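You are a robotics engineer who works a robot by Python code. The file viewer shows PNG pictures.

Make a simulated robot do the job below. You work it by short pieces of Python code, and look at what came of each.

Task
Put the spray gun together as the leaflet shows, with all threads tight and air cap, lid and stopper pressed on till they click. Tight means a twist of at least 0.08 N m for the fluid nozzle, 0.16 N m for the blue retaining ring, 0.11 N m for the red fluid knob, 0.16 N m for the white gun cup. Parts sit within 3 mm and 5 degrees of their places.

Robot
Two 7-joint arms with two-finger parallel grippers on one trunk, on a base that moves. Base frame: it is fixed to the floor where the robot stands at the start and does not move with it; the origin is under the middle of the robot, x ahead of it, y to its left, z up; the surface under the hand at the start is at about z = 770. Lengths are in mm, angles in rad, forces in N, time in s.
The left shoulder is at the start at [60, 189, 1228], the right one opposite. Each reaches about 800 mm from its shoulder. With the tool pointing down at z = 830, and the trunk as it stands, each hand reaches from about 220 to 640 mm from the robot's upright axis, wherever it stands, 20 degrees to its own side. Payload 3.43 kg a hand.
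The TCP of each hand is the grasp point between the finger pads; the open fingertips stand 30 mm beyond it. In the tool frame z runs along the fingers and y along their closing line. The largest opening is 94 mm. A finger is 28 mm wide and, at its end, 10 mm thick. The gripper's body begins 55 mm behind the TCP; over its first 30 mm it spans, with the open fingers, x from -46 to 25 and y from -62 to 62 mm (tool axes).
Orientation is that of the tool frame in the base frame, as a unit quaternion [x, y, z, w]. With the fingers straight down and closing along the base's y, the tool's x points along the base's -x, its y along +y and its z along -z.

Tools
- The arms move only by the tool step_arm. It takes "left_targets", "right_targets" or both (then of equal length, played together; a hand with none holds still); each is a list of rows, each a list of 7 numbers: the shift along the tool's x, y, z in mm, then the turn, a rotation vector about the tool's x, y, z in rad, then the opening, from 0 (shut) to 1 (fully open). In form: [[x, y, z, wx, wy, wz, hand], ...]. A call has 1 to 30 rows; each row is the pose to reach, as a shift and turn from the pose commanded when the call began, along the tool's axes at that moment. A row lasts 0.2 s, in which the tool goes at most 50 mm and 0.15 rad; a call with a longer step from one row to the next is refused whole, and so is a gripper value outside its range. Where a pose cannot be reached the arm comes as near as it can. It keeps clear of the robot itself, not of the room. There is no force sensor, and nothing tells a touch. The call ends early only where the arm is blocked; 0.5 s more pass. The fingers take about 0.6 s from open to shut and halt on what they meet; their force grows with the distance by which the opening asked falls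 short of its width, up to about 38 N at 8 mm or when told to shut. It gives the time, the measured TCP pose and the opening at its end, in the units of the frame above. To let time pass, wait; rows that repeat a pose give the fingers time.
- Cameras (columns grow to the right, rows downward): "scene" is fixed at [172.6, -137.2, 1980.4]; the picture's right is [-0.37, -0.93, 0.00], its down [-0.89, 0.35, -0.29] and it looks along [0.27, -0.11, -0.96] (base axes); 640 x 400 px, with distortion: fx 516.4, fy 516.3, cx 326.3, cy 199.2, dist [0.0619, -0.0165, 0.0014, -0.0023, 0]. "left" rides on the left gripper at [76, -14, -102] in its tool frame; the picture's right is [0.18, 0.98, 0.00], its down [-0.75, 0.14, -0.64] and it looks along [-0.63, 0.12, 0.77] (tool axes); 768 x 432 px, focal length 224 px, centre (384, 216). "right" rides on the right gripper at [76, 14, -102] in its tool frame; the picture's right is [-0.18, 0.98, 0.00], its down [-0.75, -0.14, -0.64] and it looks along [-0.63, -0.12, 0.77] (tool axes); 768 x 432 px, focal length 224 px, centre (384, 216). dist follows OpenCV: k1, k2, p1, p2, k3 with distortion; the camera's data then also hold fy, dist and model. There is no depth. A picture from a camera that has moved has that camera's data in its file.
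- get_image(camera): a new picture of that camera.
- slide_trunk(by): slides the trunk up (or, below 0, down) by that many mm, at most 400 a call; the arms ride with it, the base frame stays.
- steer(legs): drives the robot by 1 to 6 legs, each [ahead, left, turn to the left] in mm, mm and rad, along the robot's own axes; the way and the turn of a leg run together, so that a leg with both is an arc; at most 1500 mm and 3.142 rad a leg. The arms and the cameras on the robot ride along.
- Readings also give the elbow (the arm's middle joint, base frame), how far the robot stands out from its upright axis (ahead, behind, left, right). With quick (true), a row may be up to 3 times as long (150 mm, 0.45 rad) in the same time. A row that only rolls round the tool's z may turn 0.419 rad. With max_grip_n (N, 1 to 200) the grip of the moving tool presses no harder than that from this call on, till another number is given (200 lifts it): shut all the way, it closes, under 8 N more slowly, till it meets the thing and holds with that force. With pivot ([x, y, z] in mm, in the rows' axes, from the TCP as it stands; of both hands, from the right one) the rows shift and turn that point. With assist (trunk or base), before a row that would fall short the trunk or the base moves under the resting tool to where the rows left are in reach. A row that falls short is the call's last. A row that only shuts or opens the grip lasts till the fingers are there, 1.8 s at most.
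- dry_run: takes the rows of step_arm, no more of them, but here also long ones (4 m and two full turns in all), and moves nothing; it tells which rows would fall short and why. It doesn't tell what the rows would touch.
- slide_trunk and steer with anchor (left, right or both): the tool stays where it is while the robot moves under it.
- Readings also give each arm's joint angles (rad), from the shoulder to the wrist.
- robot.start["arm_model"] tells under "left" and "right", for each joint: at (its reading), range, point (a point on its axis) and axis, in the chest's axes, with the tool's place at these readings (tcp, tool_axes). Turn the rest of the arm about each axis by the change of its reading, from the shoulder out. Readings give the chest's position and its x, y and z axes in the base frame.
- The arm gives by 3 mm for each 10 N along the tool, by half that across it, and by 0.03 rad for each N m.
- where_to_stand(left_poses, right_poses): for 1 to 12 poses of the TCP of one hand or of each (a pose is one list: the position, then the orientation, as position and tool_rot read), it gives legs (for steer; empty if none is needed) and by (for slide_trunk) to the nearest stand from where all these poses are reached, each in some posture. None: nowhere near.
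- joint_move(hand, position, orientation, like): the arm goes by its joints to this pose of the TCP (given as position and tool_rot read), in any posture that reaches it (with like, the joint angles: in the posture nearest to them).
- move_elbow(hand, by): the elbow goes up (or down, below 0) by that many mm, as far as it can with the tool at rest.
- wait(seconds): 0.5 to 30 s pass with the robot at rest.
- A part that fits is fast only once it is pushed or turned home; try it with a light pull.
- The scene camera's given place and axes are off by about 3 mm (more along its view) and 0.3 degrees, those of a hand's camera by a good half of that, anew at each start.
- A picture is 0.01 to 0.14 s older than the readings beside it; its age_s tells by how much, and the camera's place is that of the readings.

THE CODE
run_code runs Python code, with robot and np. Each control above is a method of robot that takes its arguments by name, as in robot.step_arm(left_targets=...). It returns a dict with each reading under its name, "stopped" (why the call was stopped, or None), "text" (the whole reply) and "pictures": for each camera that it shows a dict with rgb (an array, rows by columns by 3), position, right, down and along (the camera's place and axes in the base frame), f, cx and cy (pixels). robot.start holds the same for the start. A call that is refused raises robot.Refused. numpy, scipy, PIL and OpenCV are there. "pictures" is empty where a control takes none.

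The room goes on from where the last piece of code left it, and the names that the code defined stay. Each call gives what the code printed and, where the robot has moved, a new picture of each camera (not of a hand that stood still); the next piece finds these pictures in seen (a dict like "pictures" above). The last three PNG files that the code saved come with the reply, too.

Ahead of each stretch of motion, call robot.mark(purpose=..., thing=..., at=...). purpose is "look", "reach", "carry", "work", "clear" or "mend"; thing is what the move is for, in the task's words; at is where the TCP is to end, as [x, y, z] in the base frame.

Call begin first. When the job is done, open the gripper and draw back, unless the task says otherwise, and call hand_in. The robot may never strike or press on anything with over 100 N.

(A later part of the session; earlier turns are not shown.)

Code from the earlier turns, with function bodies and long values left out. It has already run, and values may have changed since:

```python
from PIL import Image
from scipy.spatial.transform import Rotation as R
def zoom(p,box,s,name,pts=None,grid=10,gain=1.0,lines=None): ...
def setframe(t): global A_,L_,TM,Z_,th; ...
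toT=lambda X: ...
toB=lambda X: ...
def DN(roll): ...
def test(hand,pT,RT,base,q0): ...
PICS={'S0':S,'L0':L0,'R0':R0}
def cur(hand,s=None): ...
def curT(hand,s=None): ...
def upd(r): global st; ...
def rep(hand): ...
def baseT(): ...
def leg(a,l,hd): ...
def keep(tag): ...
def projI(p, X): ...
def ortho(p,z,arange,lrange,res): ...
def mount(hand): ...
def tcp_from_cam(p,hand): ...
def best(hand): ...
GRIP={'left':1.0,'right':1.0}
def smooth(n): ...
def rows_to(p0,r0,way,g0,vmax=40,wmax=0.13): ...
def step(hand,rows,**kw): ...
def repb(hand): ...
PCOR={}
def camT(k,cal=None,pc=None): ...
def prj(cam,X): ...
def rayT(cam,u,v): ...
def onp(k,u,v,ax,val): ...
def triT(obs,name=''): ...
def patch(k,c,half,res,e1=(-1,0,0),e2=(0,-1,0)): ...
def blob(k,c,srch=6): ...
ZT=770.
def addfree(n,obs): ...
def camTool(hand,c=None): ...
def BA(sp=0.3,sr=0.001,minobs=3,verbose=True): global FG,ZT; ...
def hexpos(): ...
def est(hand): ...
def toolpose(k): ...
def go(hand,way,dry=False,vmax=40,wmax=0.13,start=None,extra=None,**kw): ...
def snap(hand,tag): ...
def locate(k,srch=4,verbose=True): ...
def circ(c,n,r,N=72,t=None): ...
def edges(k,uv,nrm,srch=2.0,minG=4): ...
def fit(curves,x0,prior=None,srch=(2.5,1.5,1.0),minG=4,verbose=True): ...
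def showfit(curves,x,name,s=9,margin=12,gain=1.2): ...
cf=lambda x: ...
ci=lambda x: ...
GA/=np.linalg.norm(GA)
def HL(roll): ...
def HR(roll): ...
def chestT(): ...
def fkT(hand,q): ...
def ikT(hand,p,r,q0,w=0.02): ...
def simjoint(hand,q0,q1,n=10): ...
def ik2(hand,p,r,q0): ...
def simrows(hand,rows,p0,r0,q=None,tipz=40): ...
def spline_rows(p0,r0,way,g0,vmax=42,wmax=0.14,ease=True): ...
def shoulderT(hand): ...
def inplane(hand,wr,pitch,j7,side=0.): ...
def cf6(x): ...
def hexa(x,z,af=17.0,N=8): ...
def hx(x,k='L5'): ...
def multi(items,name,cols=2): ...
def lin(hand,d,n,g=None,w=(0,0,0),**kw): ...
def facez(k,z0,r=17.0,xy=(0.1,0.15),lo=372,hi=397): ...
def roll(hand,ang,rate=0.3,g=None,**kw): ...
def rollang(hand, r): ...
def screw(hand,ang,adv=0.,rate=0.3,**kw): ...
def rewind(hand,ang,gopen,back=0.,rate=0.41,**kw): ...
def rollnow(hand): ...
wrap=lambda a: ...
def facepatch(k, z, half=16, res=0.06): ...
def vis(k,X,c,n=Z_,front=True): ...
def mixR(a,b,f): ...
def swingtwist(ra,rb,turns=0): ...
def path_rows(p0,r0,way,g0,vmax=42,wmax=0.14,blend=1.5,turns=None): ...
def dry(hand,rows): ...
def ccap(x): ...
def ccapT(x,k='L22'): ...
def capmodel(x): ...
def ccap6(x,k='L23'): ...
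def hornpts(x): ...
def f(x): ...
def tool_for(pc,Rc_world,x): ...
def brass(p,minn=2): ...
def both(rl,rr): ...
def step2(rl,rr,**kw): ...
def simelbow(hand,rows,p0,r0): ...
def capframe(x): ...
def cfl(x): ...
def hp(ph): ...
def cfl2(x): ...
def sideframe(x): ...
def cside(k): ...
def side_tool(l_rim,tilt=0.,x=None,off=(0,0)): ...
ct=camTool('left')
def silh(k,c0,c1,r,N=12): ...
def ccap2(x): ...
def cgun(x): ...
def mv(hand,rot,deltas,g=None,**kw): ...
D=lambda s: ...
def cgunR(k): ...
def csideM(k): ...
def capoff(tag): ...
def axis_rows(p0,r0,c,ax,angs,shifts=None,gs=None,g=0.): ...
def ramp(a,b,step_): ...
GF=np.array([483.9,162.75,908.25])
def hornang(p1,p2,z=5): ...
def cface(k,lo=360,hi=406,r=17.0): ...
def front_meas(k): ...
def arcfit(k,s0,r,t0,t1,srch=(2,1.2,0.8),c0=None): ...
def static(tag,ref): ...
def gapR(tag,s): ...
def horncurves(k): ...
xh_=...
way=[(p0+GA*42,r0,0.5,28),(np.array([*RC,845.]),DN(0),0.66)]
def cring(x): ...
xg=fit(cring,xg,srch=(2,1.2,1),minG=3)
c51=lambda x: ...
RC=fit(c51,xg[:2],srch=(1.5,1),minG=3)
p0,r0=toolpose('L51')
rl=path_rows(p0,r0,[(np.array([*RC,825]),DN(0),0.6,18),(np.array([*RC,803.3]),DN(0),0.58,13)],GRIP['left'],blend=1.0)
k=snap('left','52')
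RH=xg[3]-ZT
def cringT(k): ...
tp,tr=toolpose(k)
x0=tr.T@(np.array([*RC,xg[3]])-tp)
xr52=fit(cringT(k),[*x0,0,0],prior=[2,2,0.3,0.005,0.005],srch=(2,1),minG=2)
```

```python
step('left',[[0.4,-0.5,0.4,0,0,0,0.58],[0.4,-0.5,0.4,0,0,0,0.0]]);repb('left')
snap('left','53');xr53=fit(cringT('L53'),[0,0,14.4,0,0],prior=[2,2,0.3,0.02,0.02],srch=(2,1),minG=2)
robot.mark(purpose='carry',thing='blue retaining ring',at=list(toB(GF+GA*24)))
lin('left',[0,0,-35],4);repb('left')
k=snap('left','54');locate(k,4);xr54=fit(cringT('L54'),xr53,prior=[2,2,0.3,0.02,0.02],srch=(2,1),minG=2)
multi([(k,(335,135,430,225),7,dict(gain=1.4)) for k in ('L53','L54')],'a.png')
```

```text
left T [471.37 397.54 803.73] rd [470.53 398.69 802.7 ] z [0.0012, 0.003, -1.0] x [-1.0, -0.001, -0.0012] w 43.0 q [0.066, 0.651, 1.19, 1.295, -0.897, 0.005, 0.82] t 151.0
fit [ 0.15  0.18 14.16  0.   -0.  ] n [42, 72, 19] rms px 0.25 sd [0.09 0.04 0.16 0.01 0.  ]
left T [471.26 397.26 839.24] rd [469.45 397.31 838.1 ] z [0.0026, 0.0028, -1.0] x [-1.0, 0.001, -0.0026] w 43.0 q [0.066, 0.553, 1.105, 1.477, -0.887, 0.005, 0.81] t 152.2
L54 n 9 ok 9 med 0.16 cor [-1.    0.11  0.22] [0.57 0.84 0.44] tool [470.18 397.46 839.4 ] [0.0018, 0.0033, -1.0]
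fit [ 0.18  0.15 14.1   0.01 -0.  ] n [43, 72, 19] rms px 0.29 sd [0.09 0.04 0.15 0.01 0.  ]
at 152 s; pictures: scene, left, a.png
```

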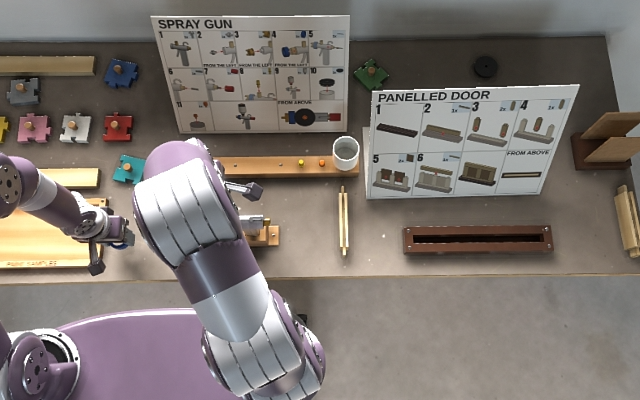

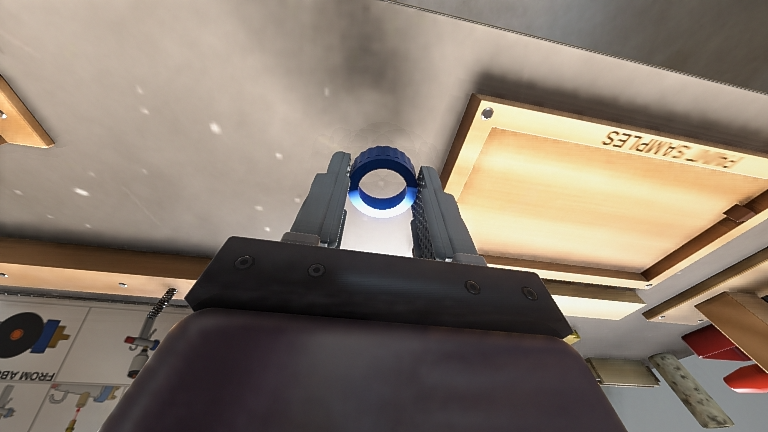

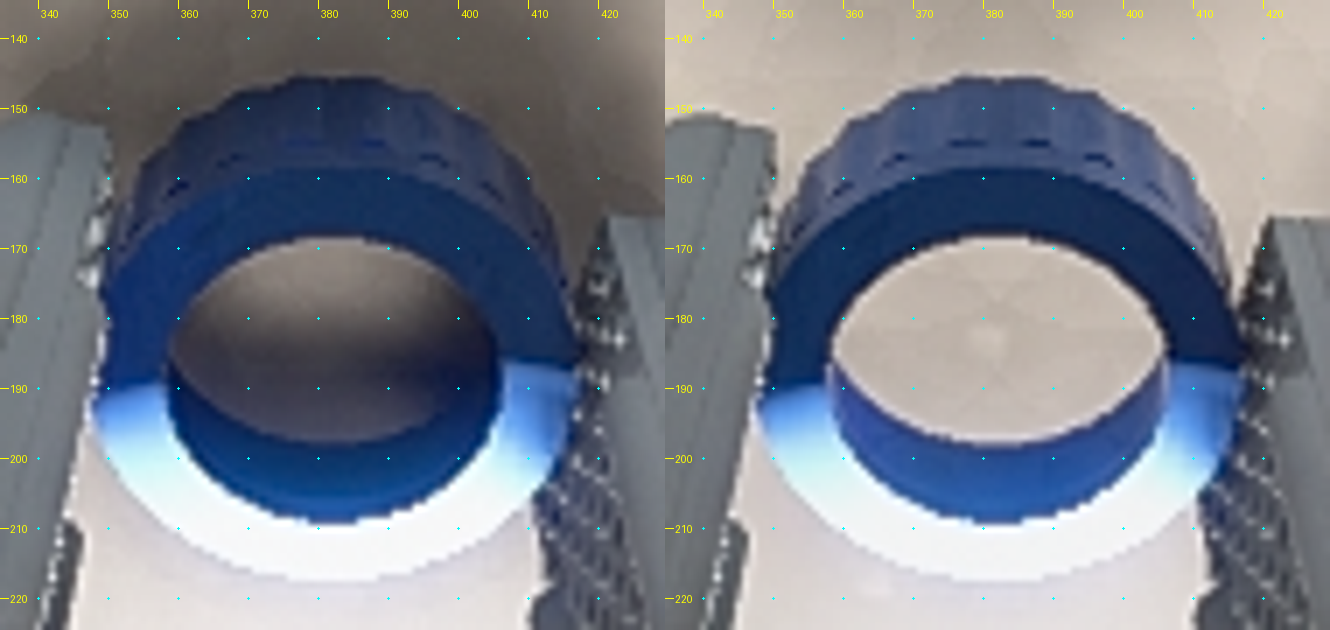

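```python
p0,r0=toolpose('L54')
way=[(GF+GA*95,HL(0.12),0.0),(GF+GA*76,HL(0.12),0.0,15)]
rl=path_rows(p0,r0,way,0.0,wmax=0.13);simrows('left',rl[1::2],p0,r0,tipz=31)
if dry('left',rl):
    step('left',rl);repb('left')
    k=snap('left','55');locate(k,4);xr55=fit(cringT(k),xr54,prior=[2,2,0.3,0.02,0.02],srch=(2,1),minG=2)
    zoom(PICS[k],(330,100,440,230),7,'a.png',gain=1.3)
```

```text
0 tip [471. 384. 814.] cam [381. 390. 950.] wr [ 471.  410. 1048.] [ 0.11  0.65  0.92  1.6  -1.38 -0.11  1.36] 0.1 0.0
1 tip [473. 362. 823.] cam [386. 378. 960.] wr [ 472.  430. 1049.] [ 0.18  0.67  0.88  1.62 -1.66 -0.29  1.74] 0.0 0.0
2 tip [474. 341. 833.] cam [392. 368. 971.] wr [ 473.  449. 1043.] [ 0.24  0.71  0.86  1.59 -1.78 -0.47  1.96] 0.0 0.0
3 tip [476. 320. 844.] cam [401. 362. 983.] wr [ 475.  464. 1031.] [ 0.29  0.76  0.86  1.55 -1.85 -0.65  2.15] 0.0 0.0
4 tip [477. 299. 856.] cam [413. 358. 994.] wr [ 476.  475. 1013.] [ 0.33  0.83  0.85  1.48 -1.89 -0.84  2.33] 0.0 0.0
5 tip [479. 279. 869.] cam [ 426.  357. 1002.] wr [477. 481. 991.] [ 0.35  0.91  0.84  1.41 -1.91 -1.02  2.5 ] 0.0 0.0
6 tip [480. 261. 882.] cam [ 440.  359. 1006.] wr [479. 481. 965.] [ 0.34  1.01  0.84  1.32 -1.91 -1.2   2.67] 0.0 0.0
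7 tip [482. 243. 895.] cam [ 456.  361. 1004.] wr [480. 475. 937.] [ 0.32  1.11  0.83  1.23 -1.89 -1.38  2.83] 0.0 0.0
8 tip [483. 224. 907.] cam [470. 359. 999.] wr [481. 460. 911.] [ 0.28  1.2   0.83  1.14 -1.85 -1.54  2.98] 0.0 0.0
9 tip [484. 208. 908.] cam [472. 343. 998.] wr [482. 444. 909.] [ 0.22  1.21  0.83  1.15 -1.8  -1.56  2.98] 0.0 0.0
20 rows: every row is in reach
left T [484.54 240.39 908.77] rd [482.78 241.3  907.4 ] z [0.006, -1.0, -0.0008] x [-0.1196, -0.0015, 0.9928] w 43.0 q [0.225, 1.583, 0.063, 1.696, -1.796, -1.524, 2.827] t 156.7
L55 n 3 ok 3 med 0.23 cor [-1.01 -0.27 -0.44] [-0.65  0.11 -1.07] tool [483.41 240.08 908.4 ] [0.0049, -1.0, -0.0002]
fit [ 0.57  0.07 13.2   0.01  0.01] n [43, 71, 17] rms px 0.25 sd [0.11 0.04 0.18 0.   0.  ]
at 157 s; pictures: scene, left, a.png
```

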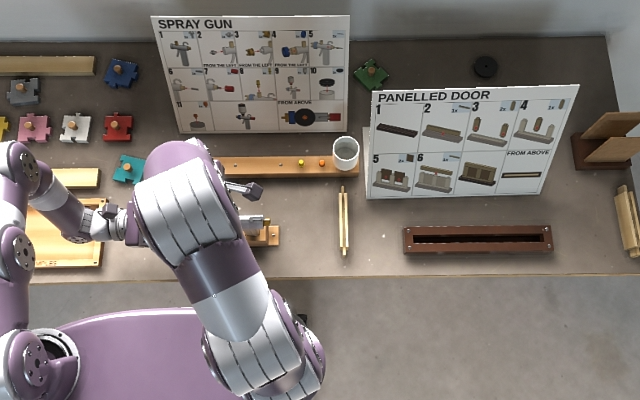

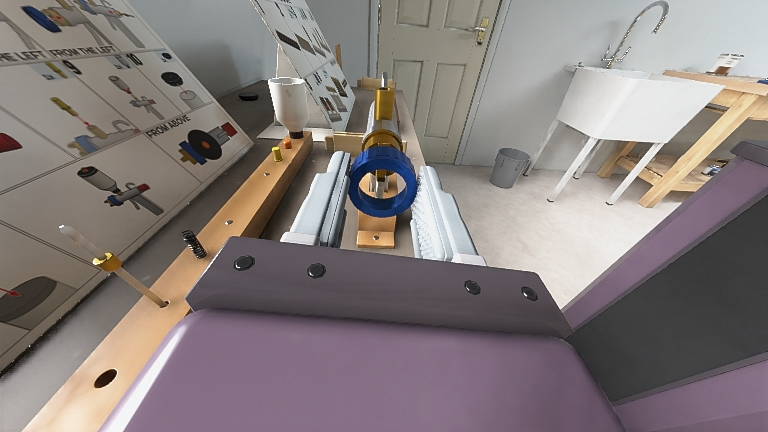

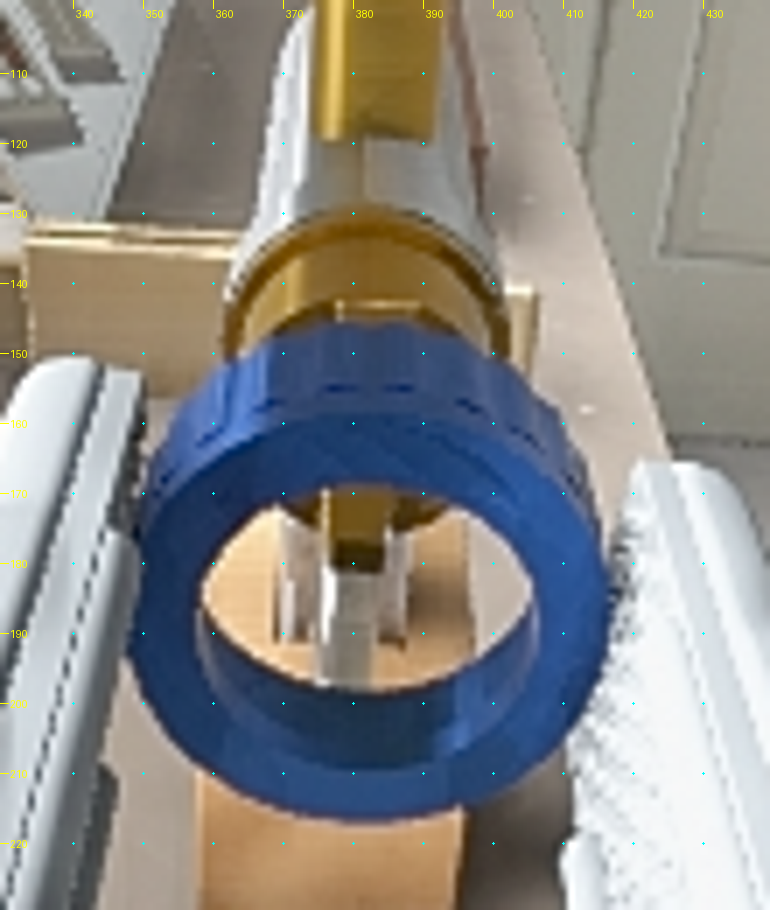

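```python
kr=static('55','R43');PCOR.pop(kr);locate(kr,4)
zoom(PICS[kr],(350,110,450,240),7,'a.png',gain=1.3)
```

```text
R55 n 7 ok 7 med 0.05 cor [ 0.65 -0.83  0.64] [-1.11  0.04 -0.01] tool [ 490.03  136.37 1040.4 ] [0.0022, -0.0037, -1.0]
at 157 s; pictures: a.png
```

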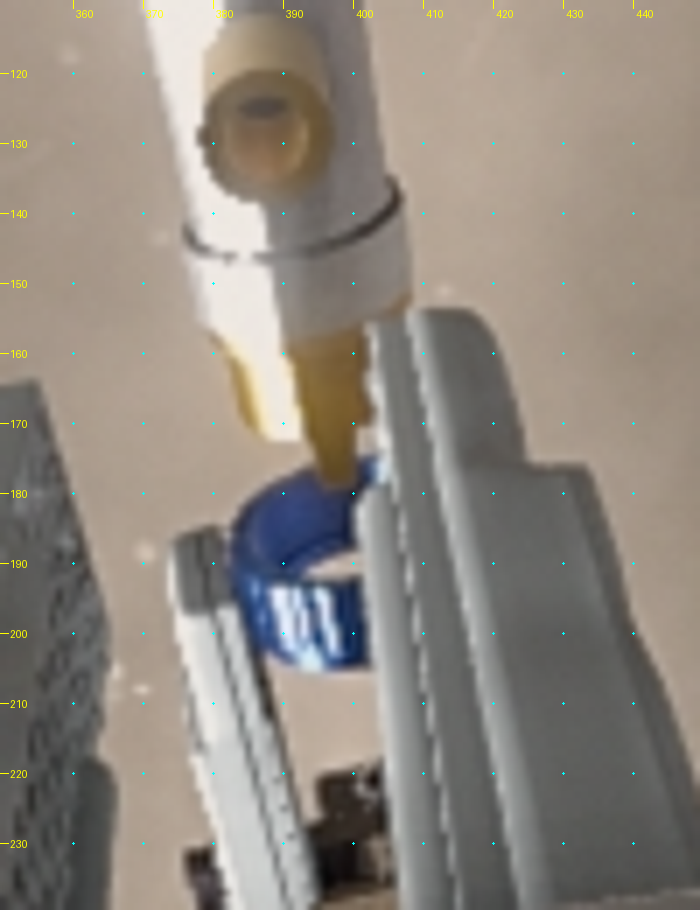

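```python
def arc(c0,s,r,t0,t1,N=24,ax=None):
    ax=GA if ax is None else ax
    t=np.linspace(t0,t1,N);return np.array(c0)+ax*s+r*np.c_[-np.sin(t),0*t,np.cos(t)]
def cg(x,kl='L55',kr='R55'):
    o=x[:3]
    out=[(kl,None,arc(o,3.0,16.3,-1.0,1.25)),(kl,None,arc(o,3.0,14.25,-1.0,1.2)),(kl,None,arc(o,18.2,14.25,-0.75,-0.35,8)),(kl,None,arc(o,18.2,14.25,0.4,0.85,8))]
    out+=[(kr,None,arc(o,0,17,0.05,0.9)),(kr,None,arc(o,18.2,14.25,-0.8,-0.3,10)),(kr,None,arc(o,28.8,11.9,-0.15,0.15,6))]+[(kr,None,X) for X in silh(kr,o-GA*1,o-GA*10,17.0)]
    return out
xg5=fit(cg,GF+GA*1.5,srch=(2,1.2,0.8),minG=2);showfit(cg,xg5,'a.png',s=12,margin=8)
tp,tr=toolpose('L55');print('gun in tool',tr.T@(xg5-tp),'axis in tool',tr.T@GA)
def cr5(x,kl='L55',kr='R55'):
    o=x[:3];out=[(kl,None,circ(o,GA,xg[4])),(kl,None,arc(o,0,xg[2],2.2,4.2)),(kl,None,arc(o,-RH,xg[2],-0.7,0.9))]
    return out+[(kr,None,arc(o,0,xg[2],-0.9,0.15)),(kr,None,arc(o,-RH,xg[2],-3.0,-1.7))]
xr5=fit(cr5,tp+tr@[0.15,0.1,14.2],srch=(2,1.2,0.8),minG=2);showfit(cr5,xr5,'b.png',s=10,margin=8)
print('ring in tool',tr.T@(xr5-tp));d=xr5-xg5;print('off',d-(d@GA)*GA,d@GA)
```

```text
fit [484.14 164.65 907.76] n [21, 24, 8, 8, 24, 10, 6, 12, 12] rms px 0.24 sd [0.05 0.07 0.04]
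gun in tool [-0.66 -0.27 75.43] axis in tool [ 0.  0. -1.]
fit [483.32 224.55 907.55] n [69, 24, 22, 23, 24] rms px 0.37 sd [0.05 0.07 0.05]
ring in tool [-0.82  0.27 15.53]
off [-0.34 -0.   -0.39] 59.901215037487376
at 157 s; pictures: a.png, b.png
```

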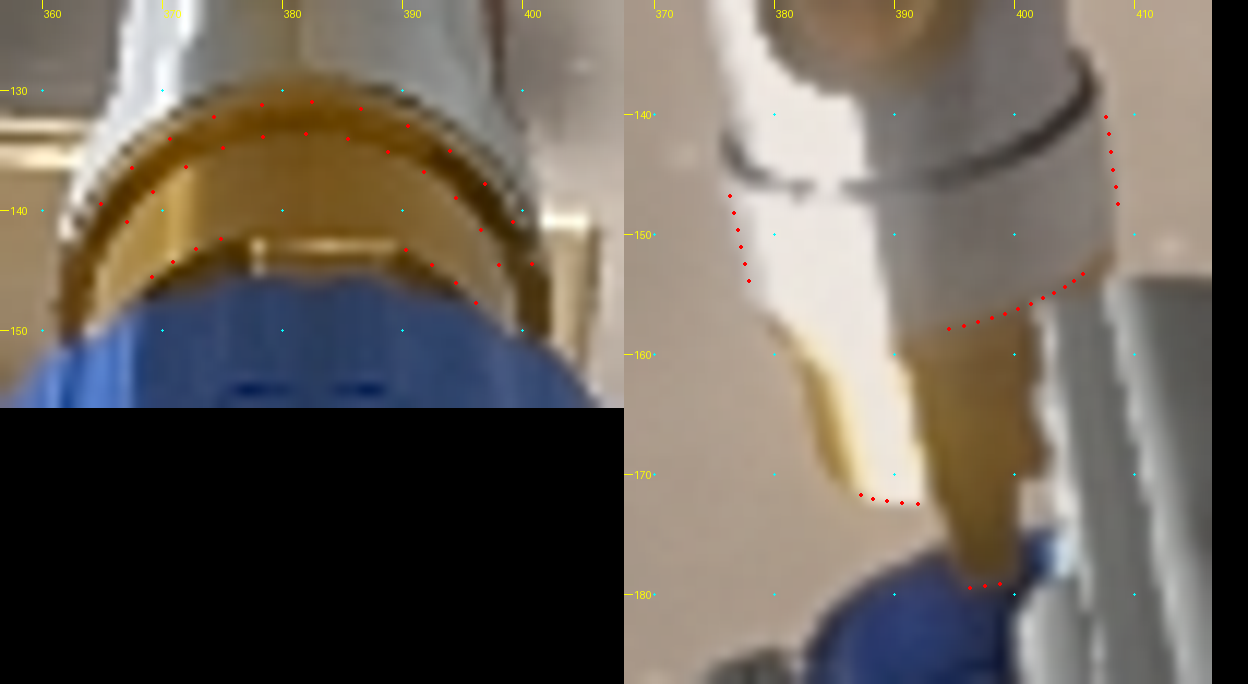

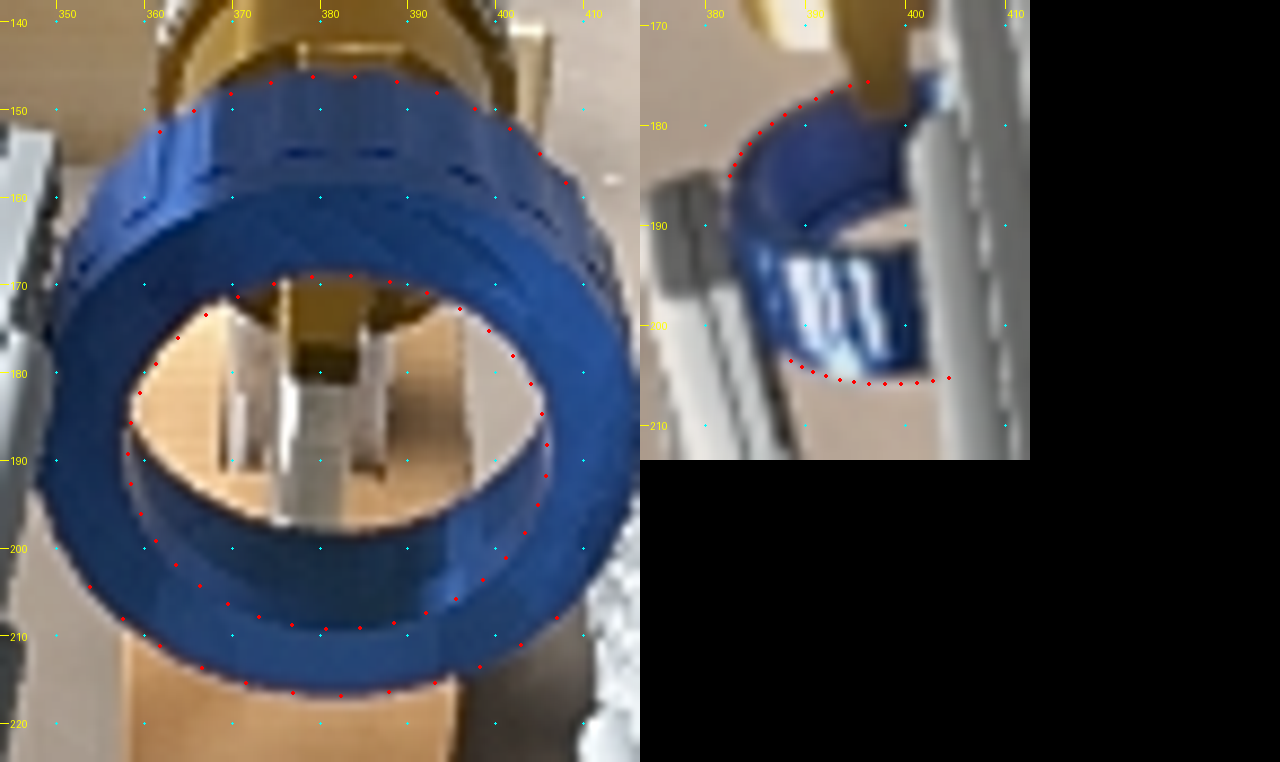

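```python
Image.fromarray(PICS['L55']['rgb']).resize((1536,864),Image.BICUBIC).save('/tmp/a.png')
Image.fromarray(PICS['R55']['rgb']).resize((1536,864),Image.BICUBIC).save('/tmp/b.png')
sc=robot.get_image(camera='scene')['pictures']['scene']
Image.fromarray(sc['rgb']).resize((1280,800),Image.BICUBIC).save('/tmp/c.png')
print(toolpose('L55'),xg5,xg,RH)
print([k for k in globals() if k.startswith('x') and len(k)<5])
```

```text
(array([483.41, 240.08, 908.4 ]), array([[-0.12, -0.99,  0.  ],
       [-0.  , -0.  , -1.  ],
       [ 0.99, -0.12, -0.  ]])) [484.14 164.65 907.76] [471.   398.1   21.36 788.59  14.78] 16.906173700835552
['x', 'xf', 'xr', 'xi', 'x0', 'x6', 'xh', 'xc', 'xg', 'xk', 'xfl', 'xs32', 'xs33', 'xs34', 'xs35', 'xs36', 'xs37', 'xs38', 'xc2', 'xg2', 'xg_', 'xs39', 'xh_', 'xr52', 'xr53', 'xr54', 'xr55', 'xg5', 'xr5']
at 157 s; pictures: a.png, b.png, c.png
```

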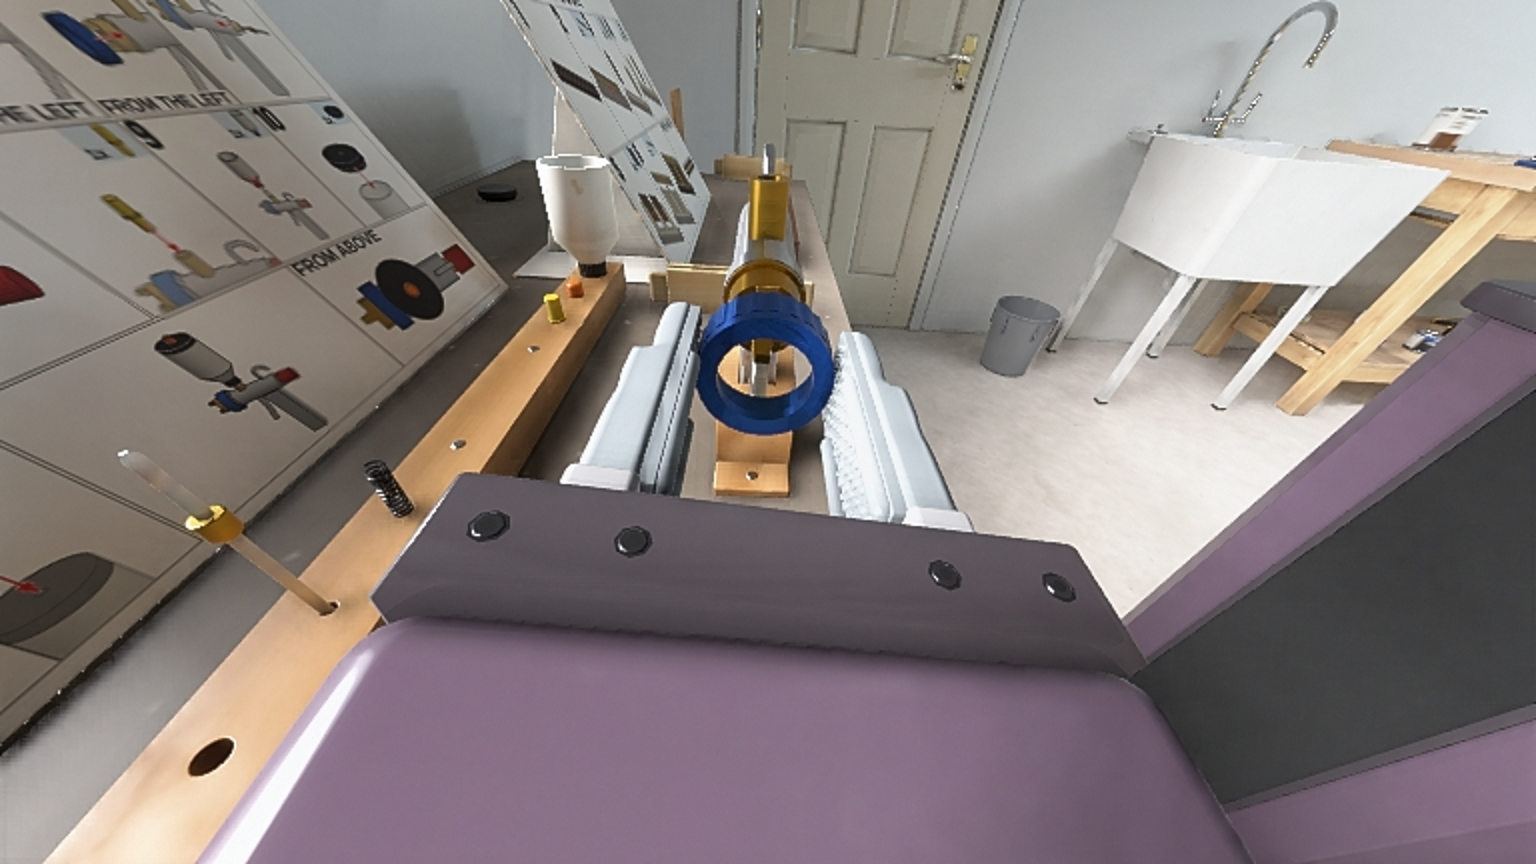

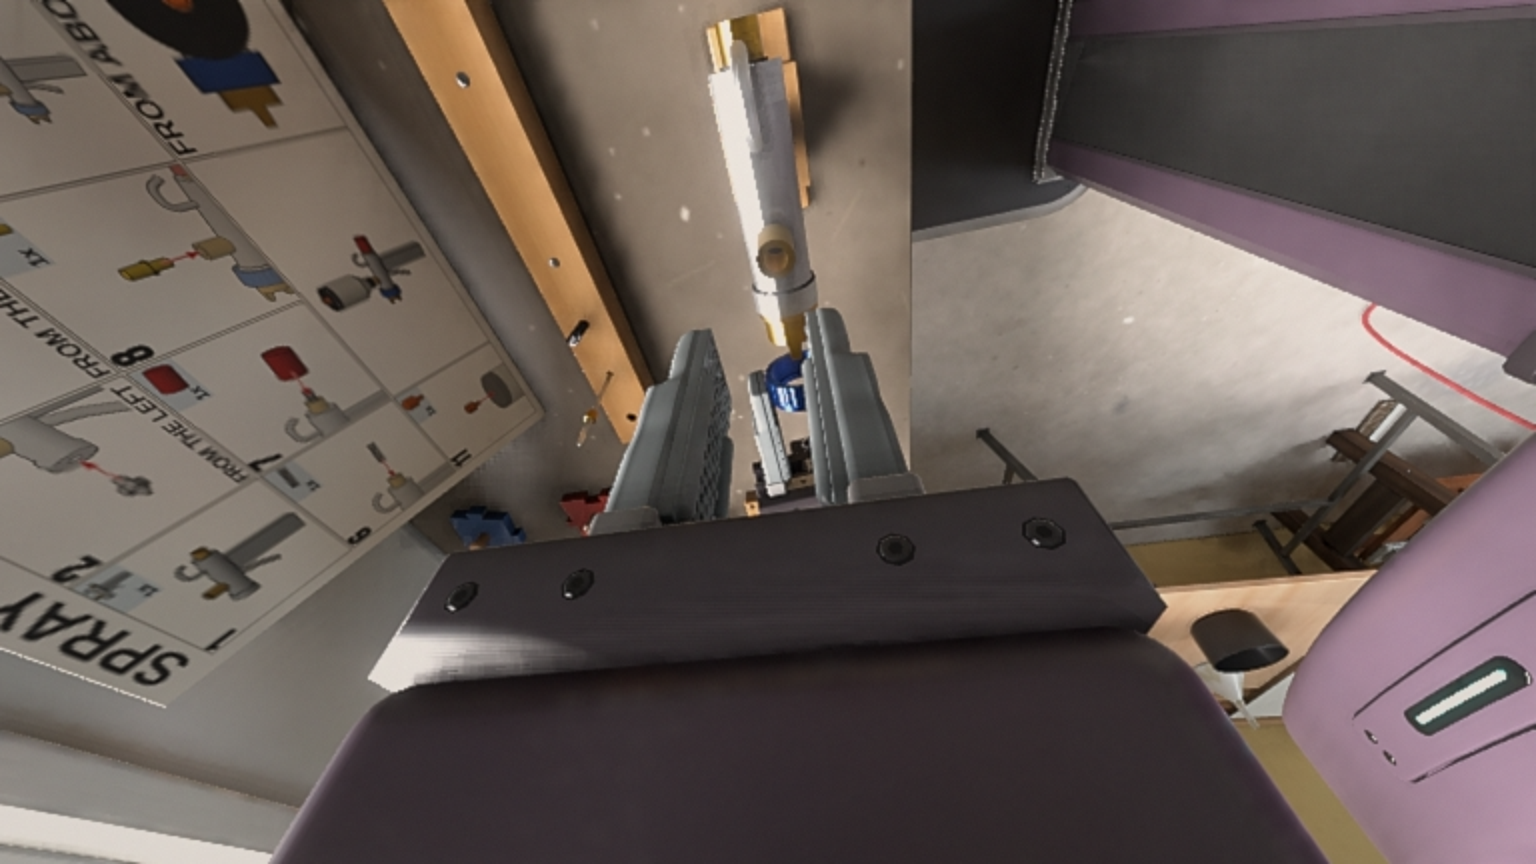

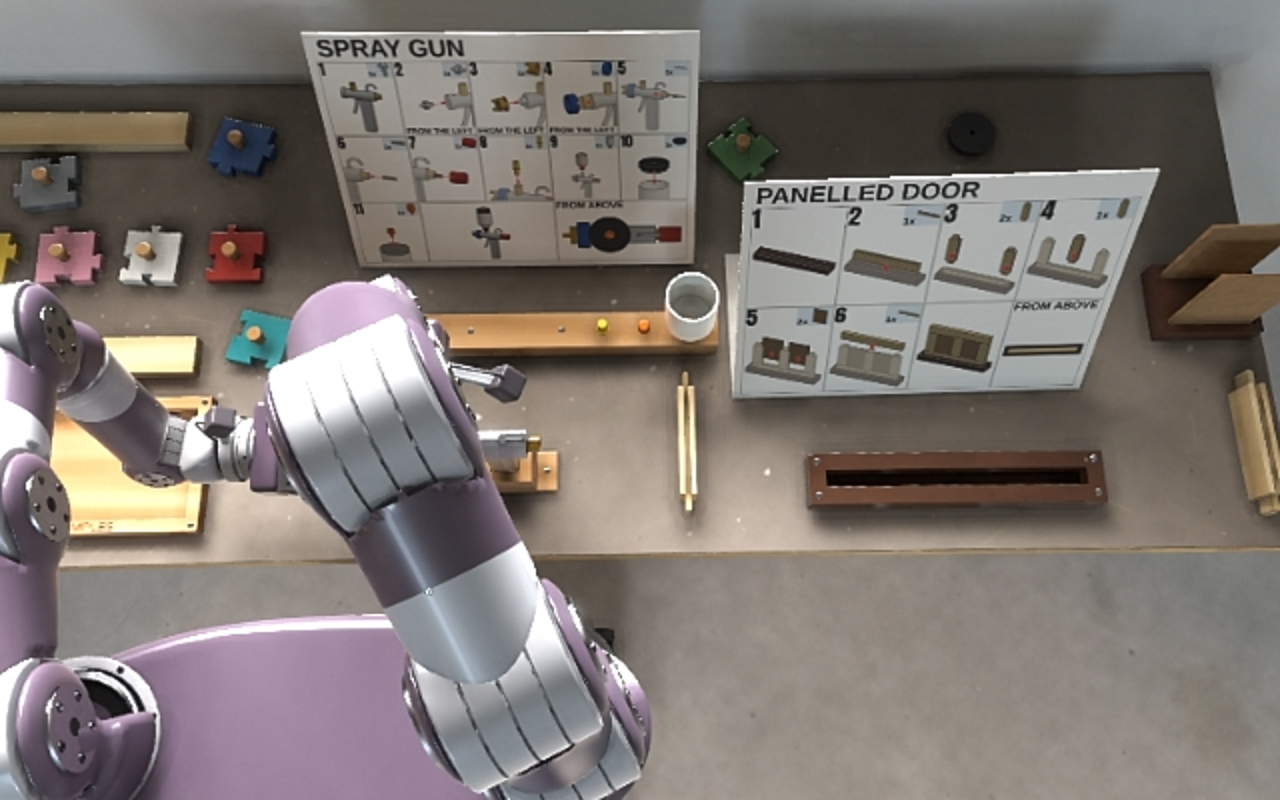

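```python
p0,r0=toolpose('L55');print(np.round(r0,4).tolist())
robot.mark(purpose='carry',thing='blue retaining ring',at=list(toB(xg5+GA*30)))
d=-GA*33+np.array([0.35,0,0.0])
mv('left',r0,[d*s for s in (0.15,0.45,0.75,0.93,1.0)])
k=snap('left','56');locate(k);kr=static('56','R55') if 'R55' in PCOR else None
repb('left')
multi([('L56',(320,90,450,240),6,dict(gain=1.3)),('R56',(350,110,440,230),7.5,dict(gain=1.3))],'/tmp/a.png')
```

```text
[[-0.1195, -0.9928, 0.0049], [-0.0008, -0.0049, -1.0], [0.9928, -0.1195, -0.0002]]
L56 n 1 ok 1 med 0.29 cor [-0.81 -0.91 -0.02] [-1.43 -0.66 -1.75] tool [484.7  205.66 908.38] [0.0062, -1.0, -0.0005]
left T [485.63 206.67 908.26] rd [484.22 206.42 907.7 ] z [0.0079, -1.0, -0.0019] x [-0.1193, -0.0028, 0.9929] w 43.0 q [0.112, 1.574, 0.077, 1.707, -1.684, -1.543, 2.805] t 158.1
at 158 s; pictures: scene, left, a.png
```

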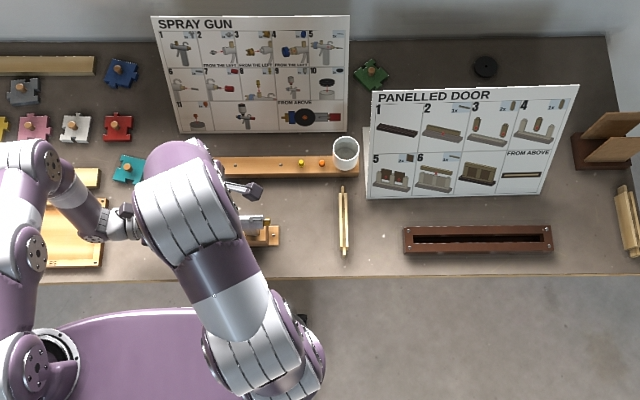

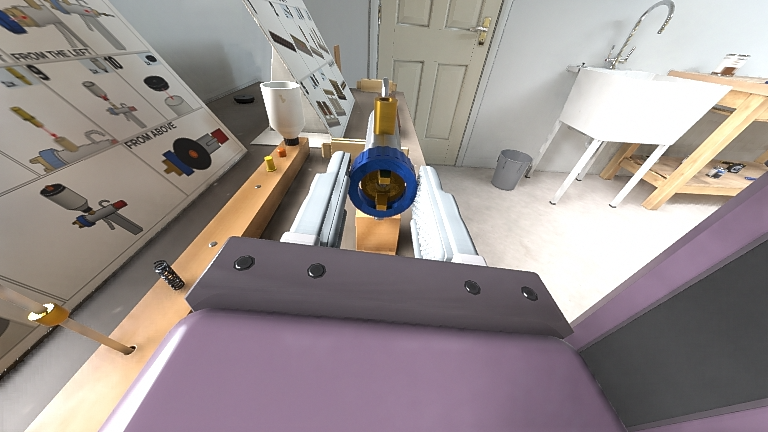

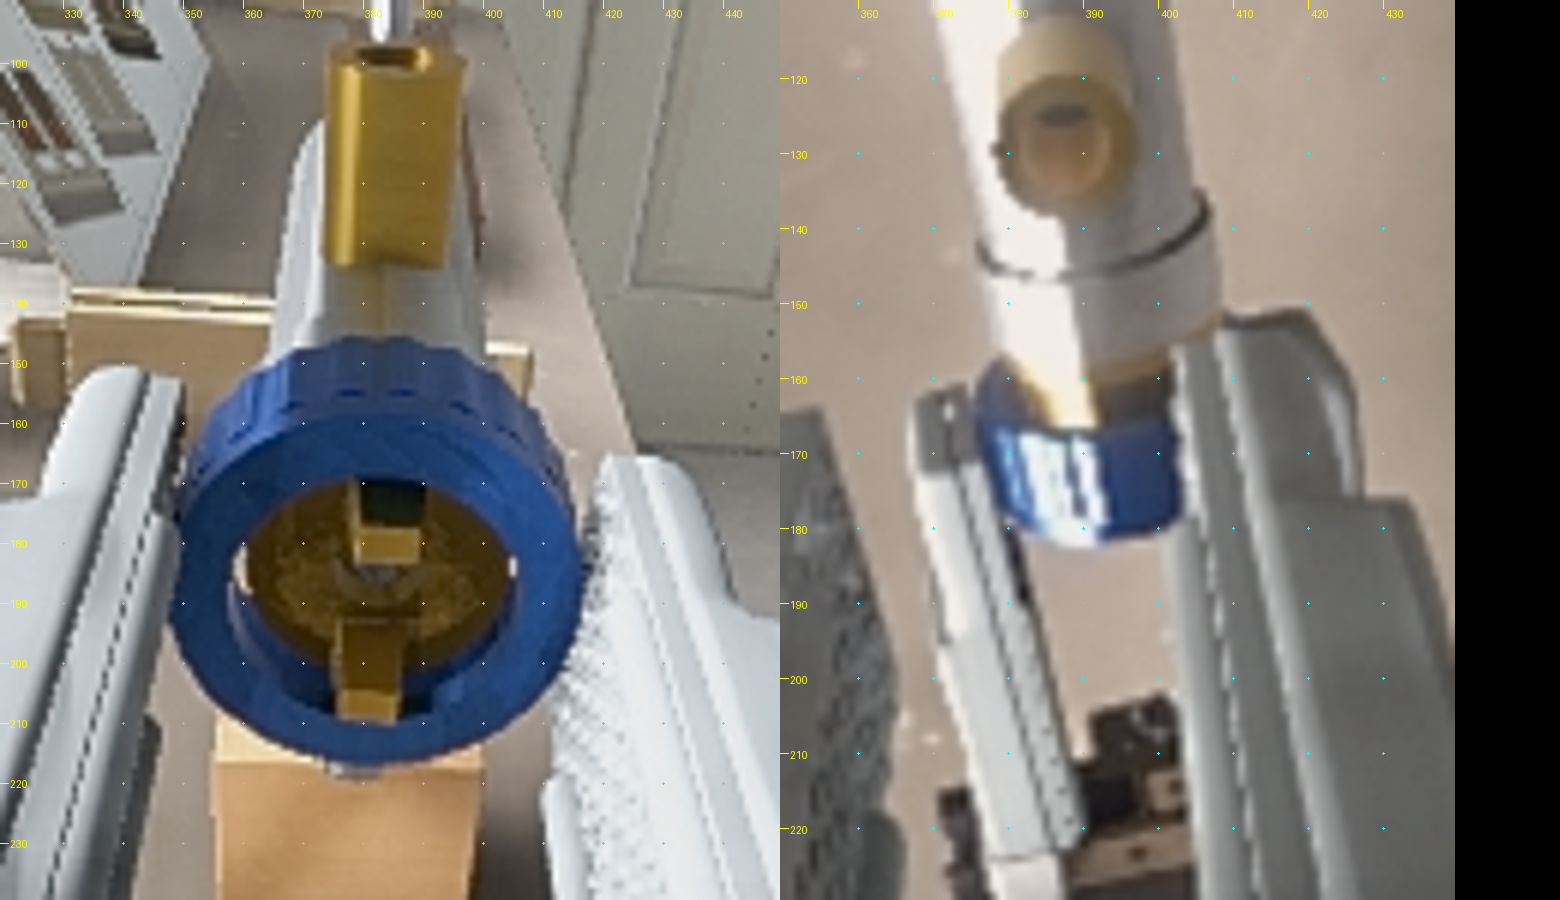

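```python
xr56=fit(cringT('L56'),np.r_[xr55] if len(xr55)==5 else [0.1,0.1,15,0,0],prior=[1,1,2,0.02,0.02]);print(xr55)
xh56=fit(horncurves('L56'),[0,0,41-18.2,-0.09,4.0,3.2,11.9],prior=[2,2,3,0.1,0.3,0.3,0.3]);print(xh_)
showfit(horncurves('L56'),xh56,'/tmp/a.png')
def crR(x,kr='R56'):
    o=x[:3]
    return [(kr,None,arc(o,0,xg[2],-0.9,0.15)),(kr,None,arc(o,-RH,xg[2],-0.9,0.15)),(kr,None,arc(o,-RH,xg[2],-1.9,-1.3))]
x=fit(crR,xg5+GA*26,prior=[1,3,0.5]);print(x-xg5)
showfit(crR,x,'/tmp/b.png')
```

```text
fit [-0.06  0.08 14.11  0.01  0.01] n [40, 64, 19] rms px 0.26 sd [0.11 0.04 0.19 0.01 0.  ]
[ 0.57  0.07 13.2   0.01  0.01]
fit [-5.95  1.59 29.41 -0.07  3.59  3.51 12.71] n [10, 9, 10, 10, 10, 10, 16] rms px 0.25 sd [0.66 0.13 0.94 0.   0.12 0.08 0.12]
[-0.    0.13 13.85  0.06  4.03  3.09 12.  ]
fit [484.18 190.34 907.75] n [22, 19, 24] rms px 0.37 sd [0.1  0.27 0.49]
[ 0.05 25.69 -0.01]
at 158 s; pictures: a.png, b.png
```

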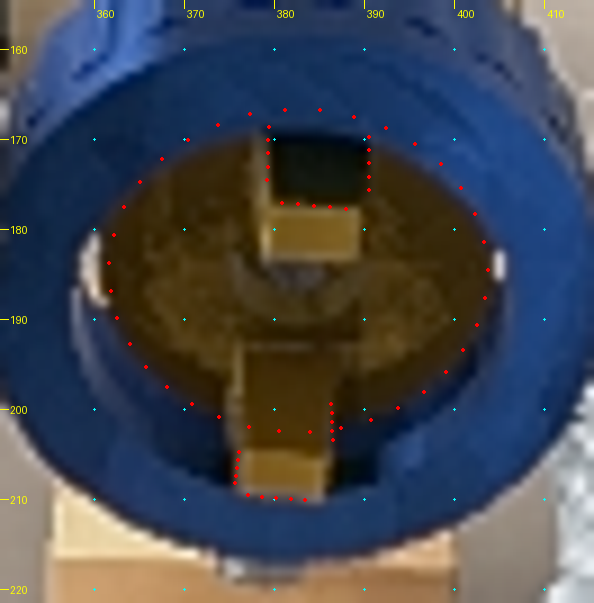

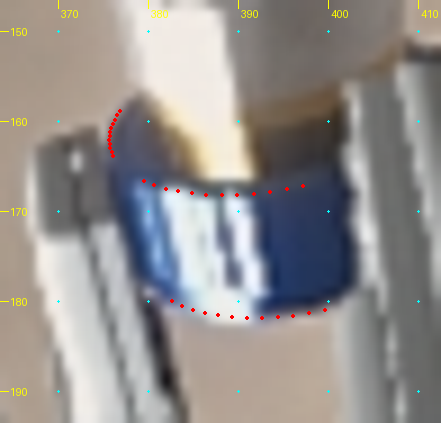

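```python
def horntips(k):
    def c(x):
        o=np.array(x[:3]);Rm=R.from_rotvec([0,0,x[3]]).as_matrix();T=lambda X:np.array(X)@Rm.T+o
        L=lambda a,b:T(np.array(a)+np.linspace(0.2,0.8,10)[:,None]*(np.array(b)-np.array(a)))
        wt,rt,ri=x[4],x[5],x[6]
        out=[L([rt,-wt,0],[rt,wt,0]),L([-rt,-wt,0],[-rt,wt,0]),L([ri,-wt,0],[ri,wt,0]),L([-ri,-wt,0],[-ri,wt,0]),L([rt,wt,0],[ri,wt,0]),L([-rt,wt,0],[-ri,wt,0]),L([-rt,-wt,0],[-ri,-wt,0])]
        return [(k,ct,X) for X in out]
    return c
for z in (9.5,11,12.5):
    x=fit(horntips('L56'),[0,0,z,-0.08,3.09,11.95,8],prior=[2,2,0.01,0.1,0.1,0.3,0.3],srch=(3,1.5,1))
showfit(horntips('L56'),x,'/tmp/a.png')
for dz in (-1,0,1):
    x=fit(crR,xg5+GA*26+[0,0,dz],prior=[1,3,0.001],verbose=False);print(dz,x-xg5)
print(fit(lambda x:cg(x,'L55','R56')[4:5]+cg(x,'L55','R56')[7:],xg5,prior=[1,3,0.01])-xg5)
print(fit(lambda x:cg(x,'L55','R55')[4:5]+cg(x,'L55','R55')[7:],xg5,prior=[1,3,0.01])-xg5)
```

```text
fit [ 0.36  0.21  9.5  -0.08  3.17 11.71  7.65] n [10, 10, 10, 10, 10, 10, 10] rms px 0.13 sd [0.04 0.04 0.01 0.   0.04 0.05 0.06]
fit [-0.67  0.39 11.   -0.08  3.22 11.87  7.74] n [10, 10, 10, 10, 10, 10, 10] rms px 0.12 sd [0.04 0.04 0.01 0.   0.04 0.05 0.06]
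fit [-1.68  0.57 12.5  -0.08  3.26 12.02  7.85] n [10, 10, 10, 10, 10, 10, 10] rms px 0.13 sd [0.04 0.04 0.01 0.   0.04 0.05 0.06]
-1 [ 0.18 26.19 -0.92]
0 [ 0.03 25.64  0.08]
1 [-0.12 25.08  1.08]
fit [484.22 164.44 907.76] n [24, 12, 11] rms px 0.34 sd [0.09 0.1  0.01]
[ 0.08 -0.2  -0.  ]
fit [484.32 164.43 907.76] n [24, 12, 11] rms px 0.3 sd [0.08 0.09 0.01]
[ 0.18 -0.22 -0.  ]
at 158 s; pictures: a.png
```

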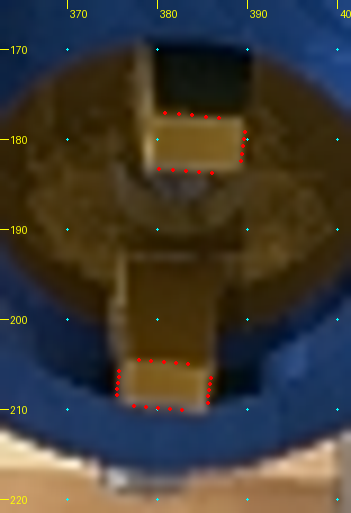

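```python
p0,r0=toolpose('L56');r0=est('left')[1]
robot.mark(purpose='carry',thing='blue retaining ring',at=list(toB(xg5+GA*29)))
d=-GA*11;c=np.array([-0.1,0,-0.4])
mv('left',r0,[d*0.2+c,d*0.5+c,d*0.8+c,d+c])
def ringchk(tag,s0,z0):
    k=snap('left',tag);kr=static(tag,'R55')
    xr_=fit(cringT(k),[0,0.1,14.1,0,0],prior=[1,1,2,0.02,0.02],verbose=False)
    xh=fit(horntips(k),[-0.2,0.2,z0,-0.08,3.2,11.87,7.74],prior=[2,2,3,0.1,0.02,0.02,0.02],srch=(4,2,1),verbose=False)
    x=fit(lambda x:crR(x,kr),xg5+GA*s0,prior=[1,3,0.001],srch=(4,2,1),verbose=False)
    g=fit(lambda x:cg(x,'L55',kr)[7:],xg5,prior=[1,0.01,0.01],verbose=False)
    print('ring in tool',xr_,'horn',xh[:4],'ring s',x-xg5,'gun',g-xg5);repb('left')
    multi([(k,(320,90,450,270),5,dict(gain=1.3)),(kr,(350,100,440,220),7.5,dict(gain=1.3))],'/tmp/a.png')
ringchk('57',15,0)
```

```text
ring in tool [-0.2   0.14 14.54  0.    0.01] horn [-9.06  1.77 14.2  -0.06] ring s [-4.19 15.06  0.04] gun [ 0.02  0.   -0.  ]
left T [484.34 195.95 907.99] rd [484.44 195.48 905.1 ] z [0.0066, -1.0, -0.0005] x [-0.1197, -0.0013, 0.9928] w 43.0 q [0.079, 1.576, 0.08, 1.705, -1.651, -1.55, 2.801] t 159.1
at 159 s; pictures: scene, left, a.png
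```

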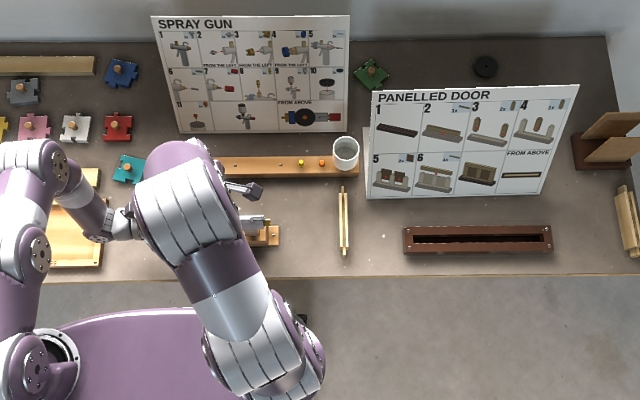

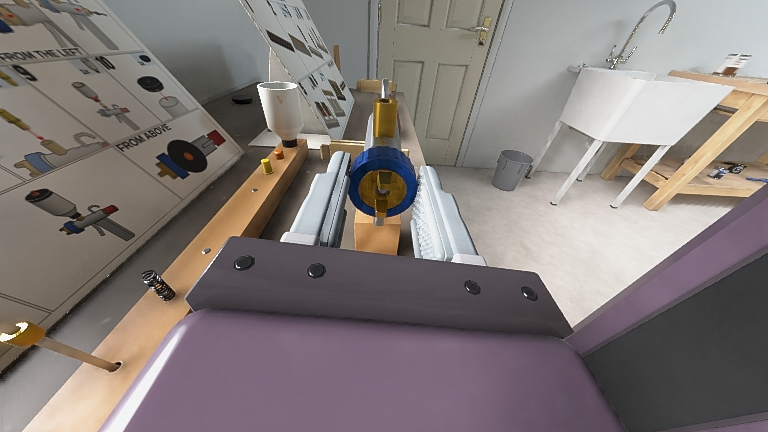

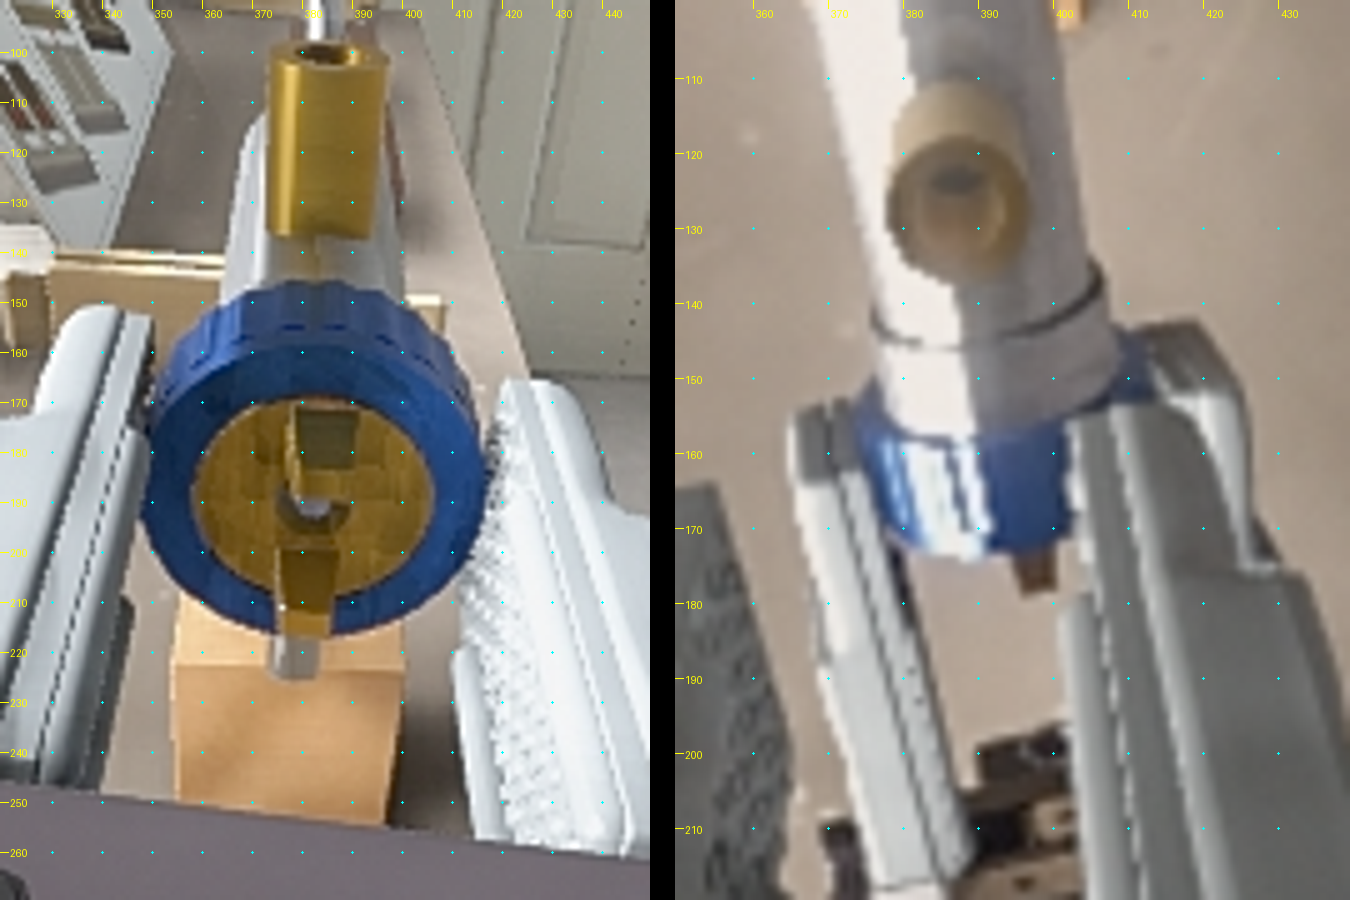

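```python
def inletR(kr,x0=None):
    def c(x):
        o=np.array([x[0],x[1],945.0])
        return [(kr,None,circ(o,[0,0,1],8.55)),(kr,None,circ(o,[0,0,1],4.9))]
    return fit(c,[484.8,127.2] if x0 is None else x0,srch=(3,1.5,1),verbose=False)
def ringR(kr,s0):
    return fit(lambda x:[(kr,None,arc(xg5+GA*x[0],0,xg[2],-0.6,0.1))],[s0],srch=(3,1.5,1),verbose=False)[0]
def ringRb(kr,s0):
    return fit(lambda x:[(kr,None,arc(xg5+GA*x[0],-RH,xg[2],-0.6,0.3))],[s0],srch=(2,1.2,1),verbose=False)[0]
for k in ('R55','R56','R57'): print(k,inletR(k))
print(ringR('R56',25.7),ringRb('R56',25.7),ringR('R57',15.5),ringRb('R57',15.5))
x=fit(horntips('L57'),[-0.1,0.2,2.5,-0.08,3.2,11.87,7.74],prior=[2,2,3,0.1,0.02,0.02,0.02],srch=(2,1.5,1))
showfit(horntips('L57'),x,'/tmp/a.png')
```

```text
R55 [484.25 127.84]
R56 [484.23 127.82]
R57 [484.1  126.58]
25.809899203071275 23.750292065056872 15.502195271759339 13.582777278505455
fit [ 0.8  -0.06  2.27 -0.08  3.21 11.85  7.78] n [10, 10, 10, 10, 4, 10, 10] rms px 0.24 sd [0.36 0.08 0.5  0.01 0.02 0.03 0.05]
at 159 s; pictures: a.png
```

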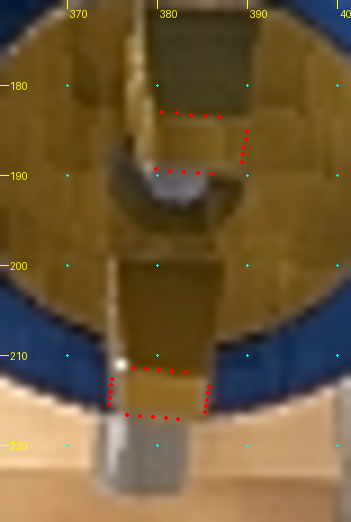

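```python
r0=est('left')[1]
robot.mark(purpose='work',thing='blue retaining ring',at=list(toB(xg5+GA*22)))
c=r0.T@np.array([0,0,0.55])
rows=[[*map(float,c+[0,0,z]),0,0,a,0.0] for z,a in ((0,0.03),(0.5,0.12),(1.5,0.24),(2.7,0.36),(4,0.45))]
step('left',rows)
def ringchk(tag,s0):
    k=snap('left',tag);kr=static(tag,'R55')
    xr_=fit(cringT(k),[0,0.1,14.1,0,0],prior=[1,1,2,0.02,0.02],verbose=False)
    g=inletR(kr,[484.1,126]);s=ringR(kr,s0)
    print('ring in tool',xr_,'gun shift',g-[484.25,127.84],'ring s',s,'rel',s-(g[1]-127.84),'roll',rollnow('left'));repb('left')
    multi([(k,(320,90,450,270),5,dict(gain=1.3)),(kr,(350,100,440,220),7.5,dict(gain=1.3,pts=prj(kr,arc(xg5+GA*s,0,xg[2],-0.6,0.1,6))))],'/tmp/a.png')
ringchk('58',12)
```

```text
ring in tool [-0.07  0.15 14.15  0.01  0.02] gun shift [0.51 0.56] ring s 11.55614055255672 rel 10.995294337050986 roll 0.5680192748196751
left T [484.3  191.58 908.8 ] rd [484.36 191.49 906.5 ] z [0.0085, -1.0, 0.0022] x [-0.5386, -0.0027, 0.8425] w 43.0 q [0.063, 1.559, 0.119, 1.686, -1.635, -1.559, 2.353] t 161.1
at 161 s; pictures: scene, left, a.png
```

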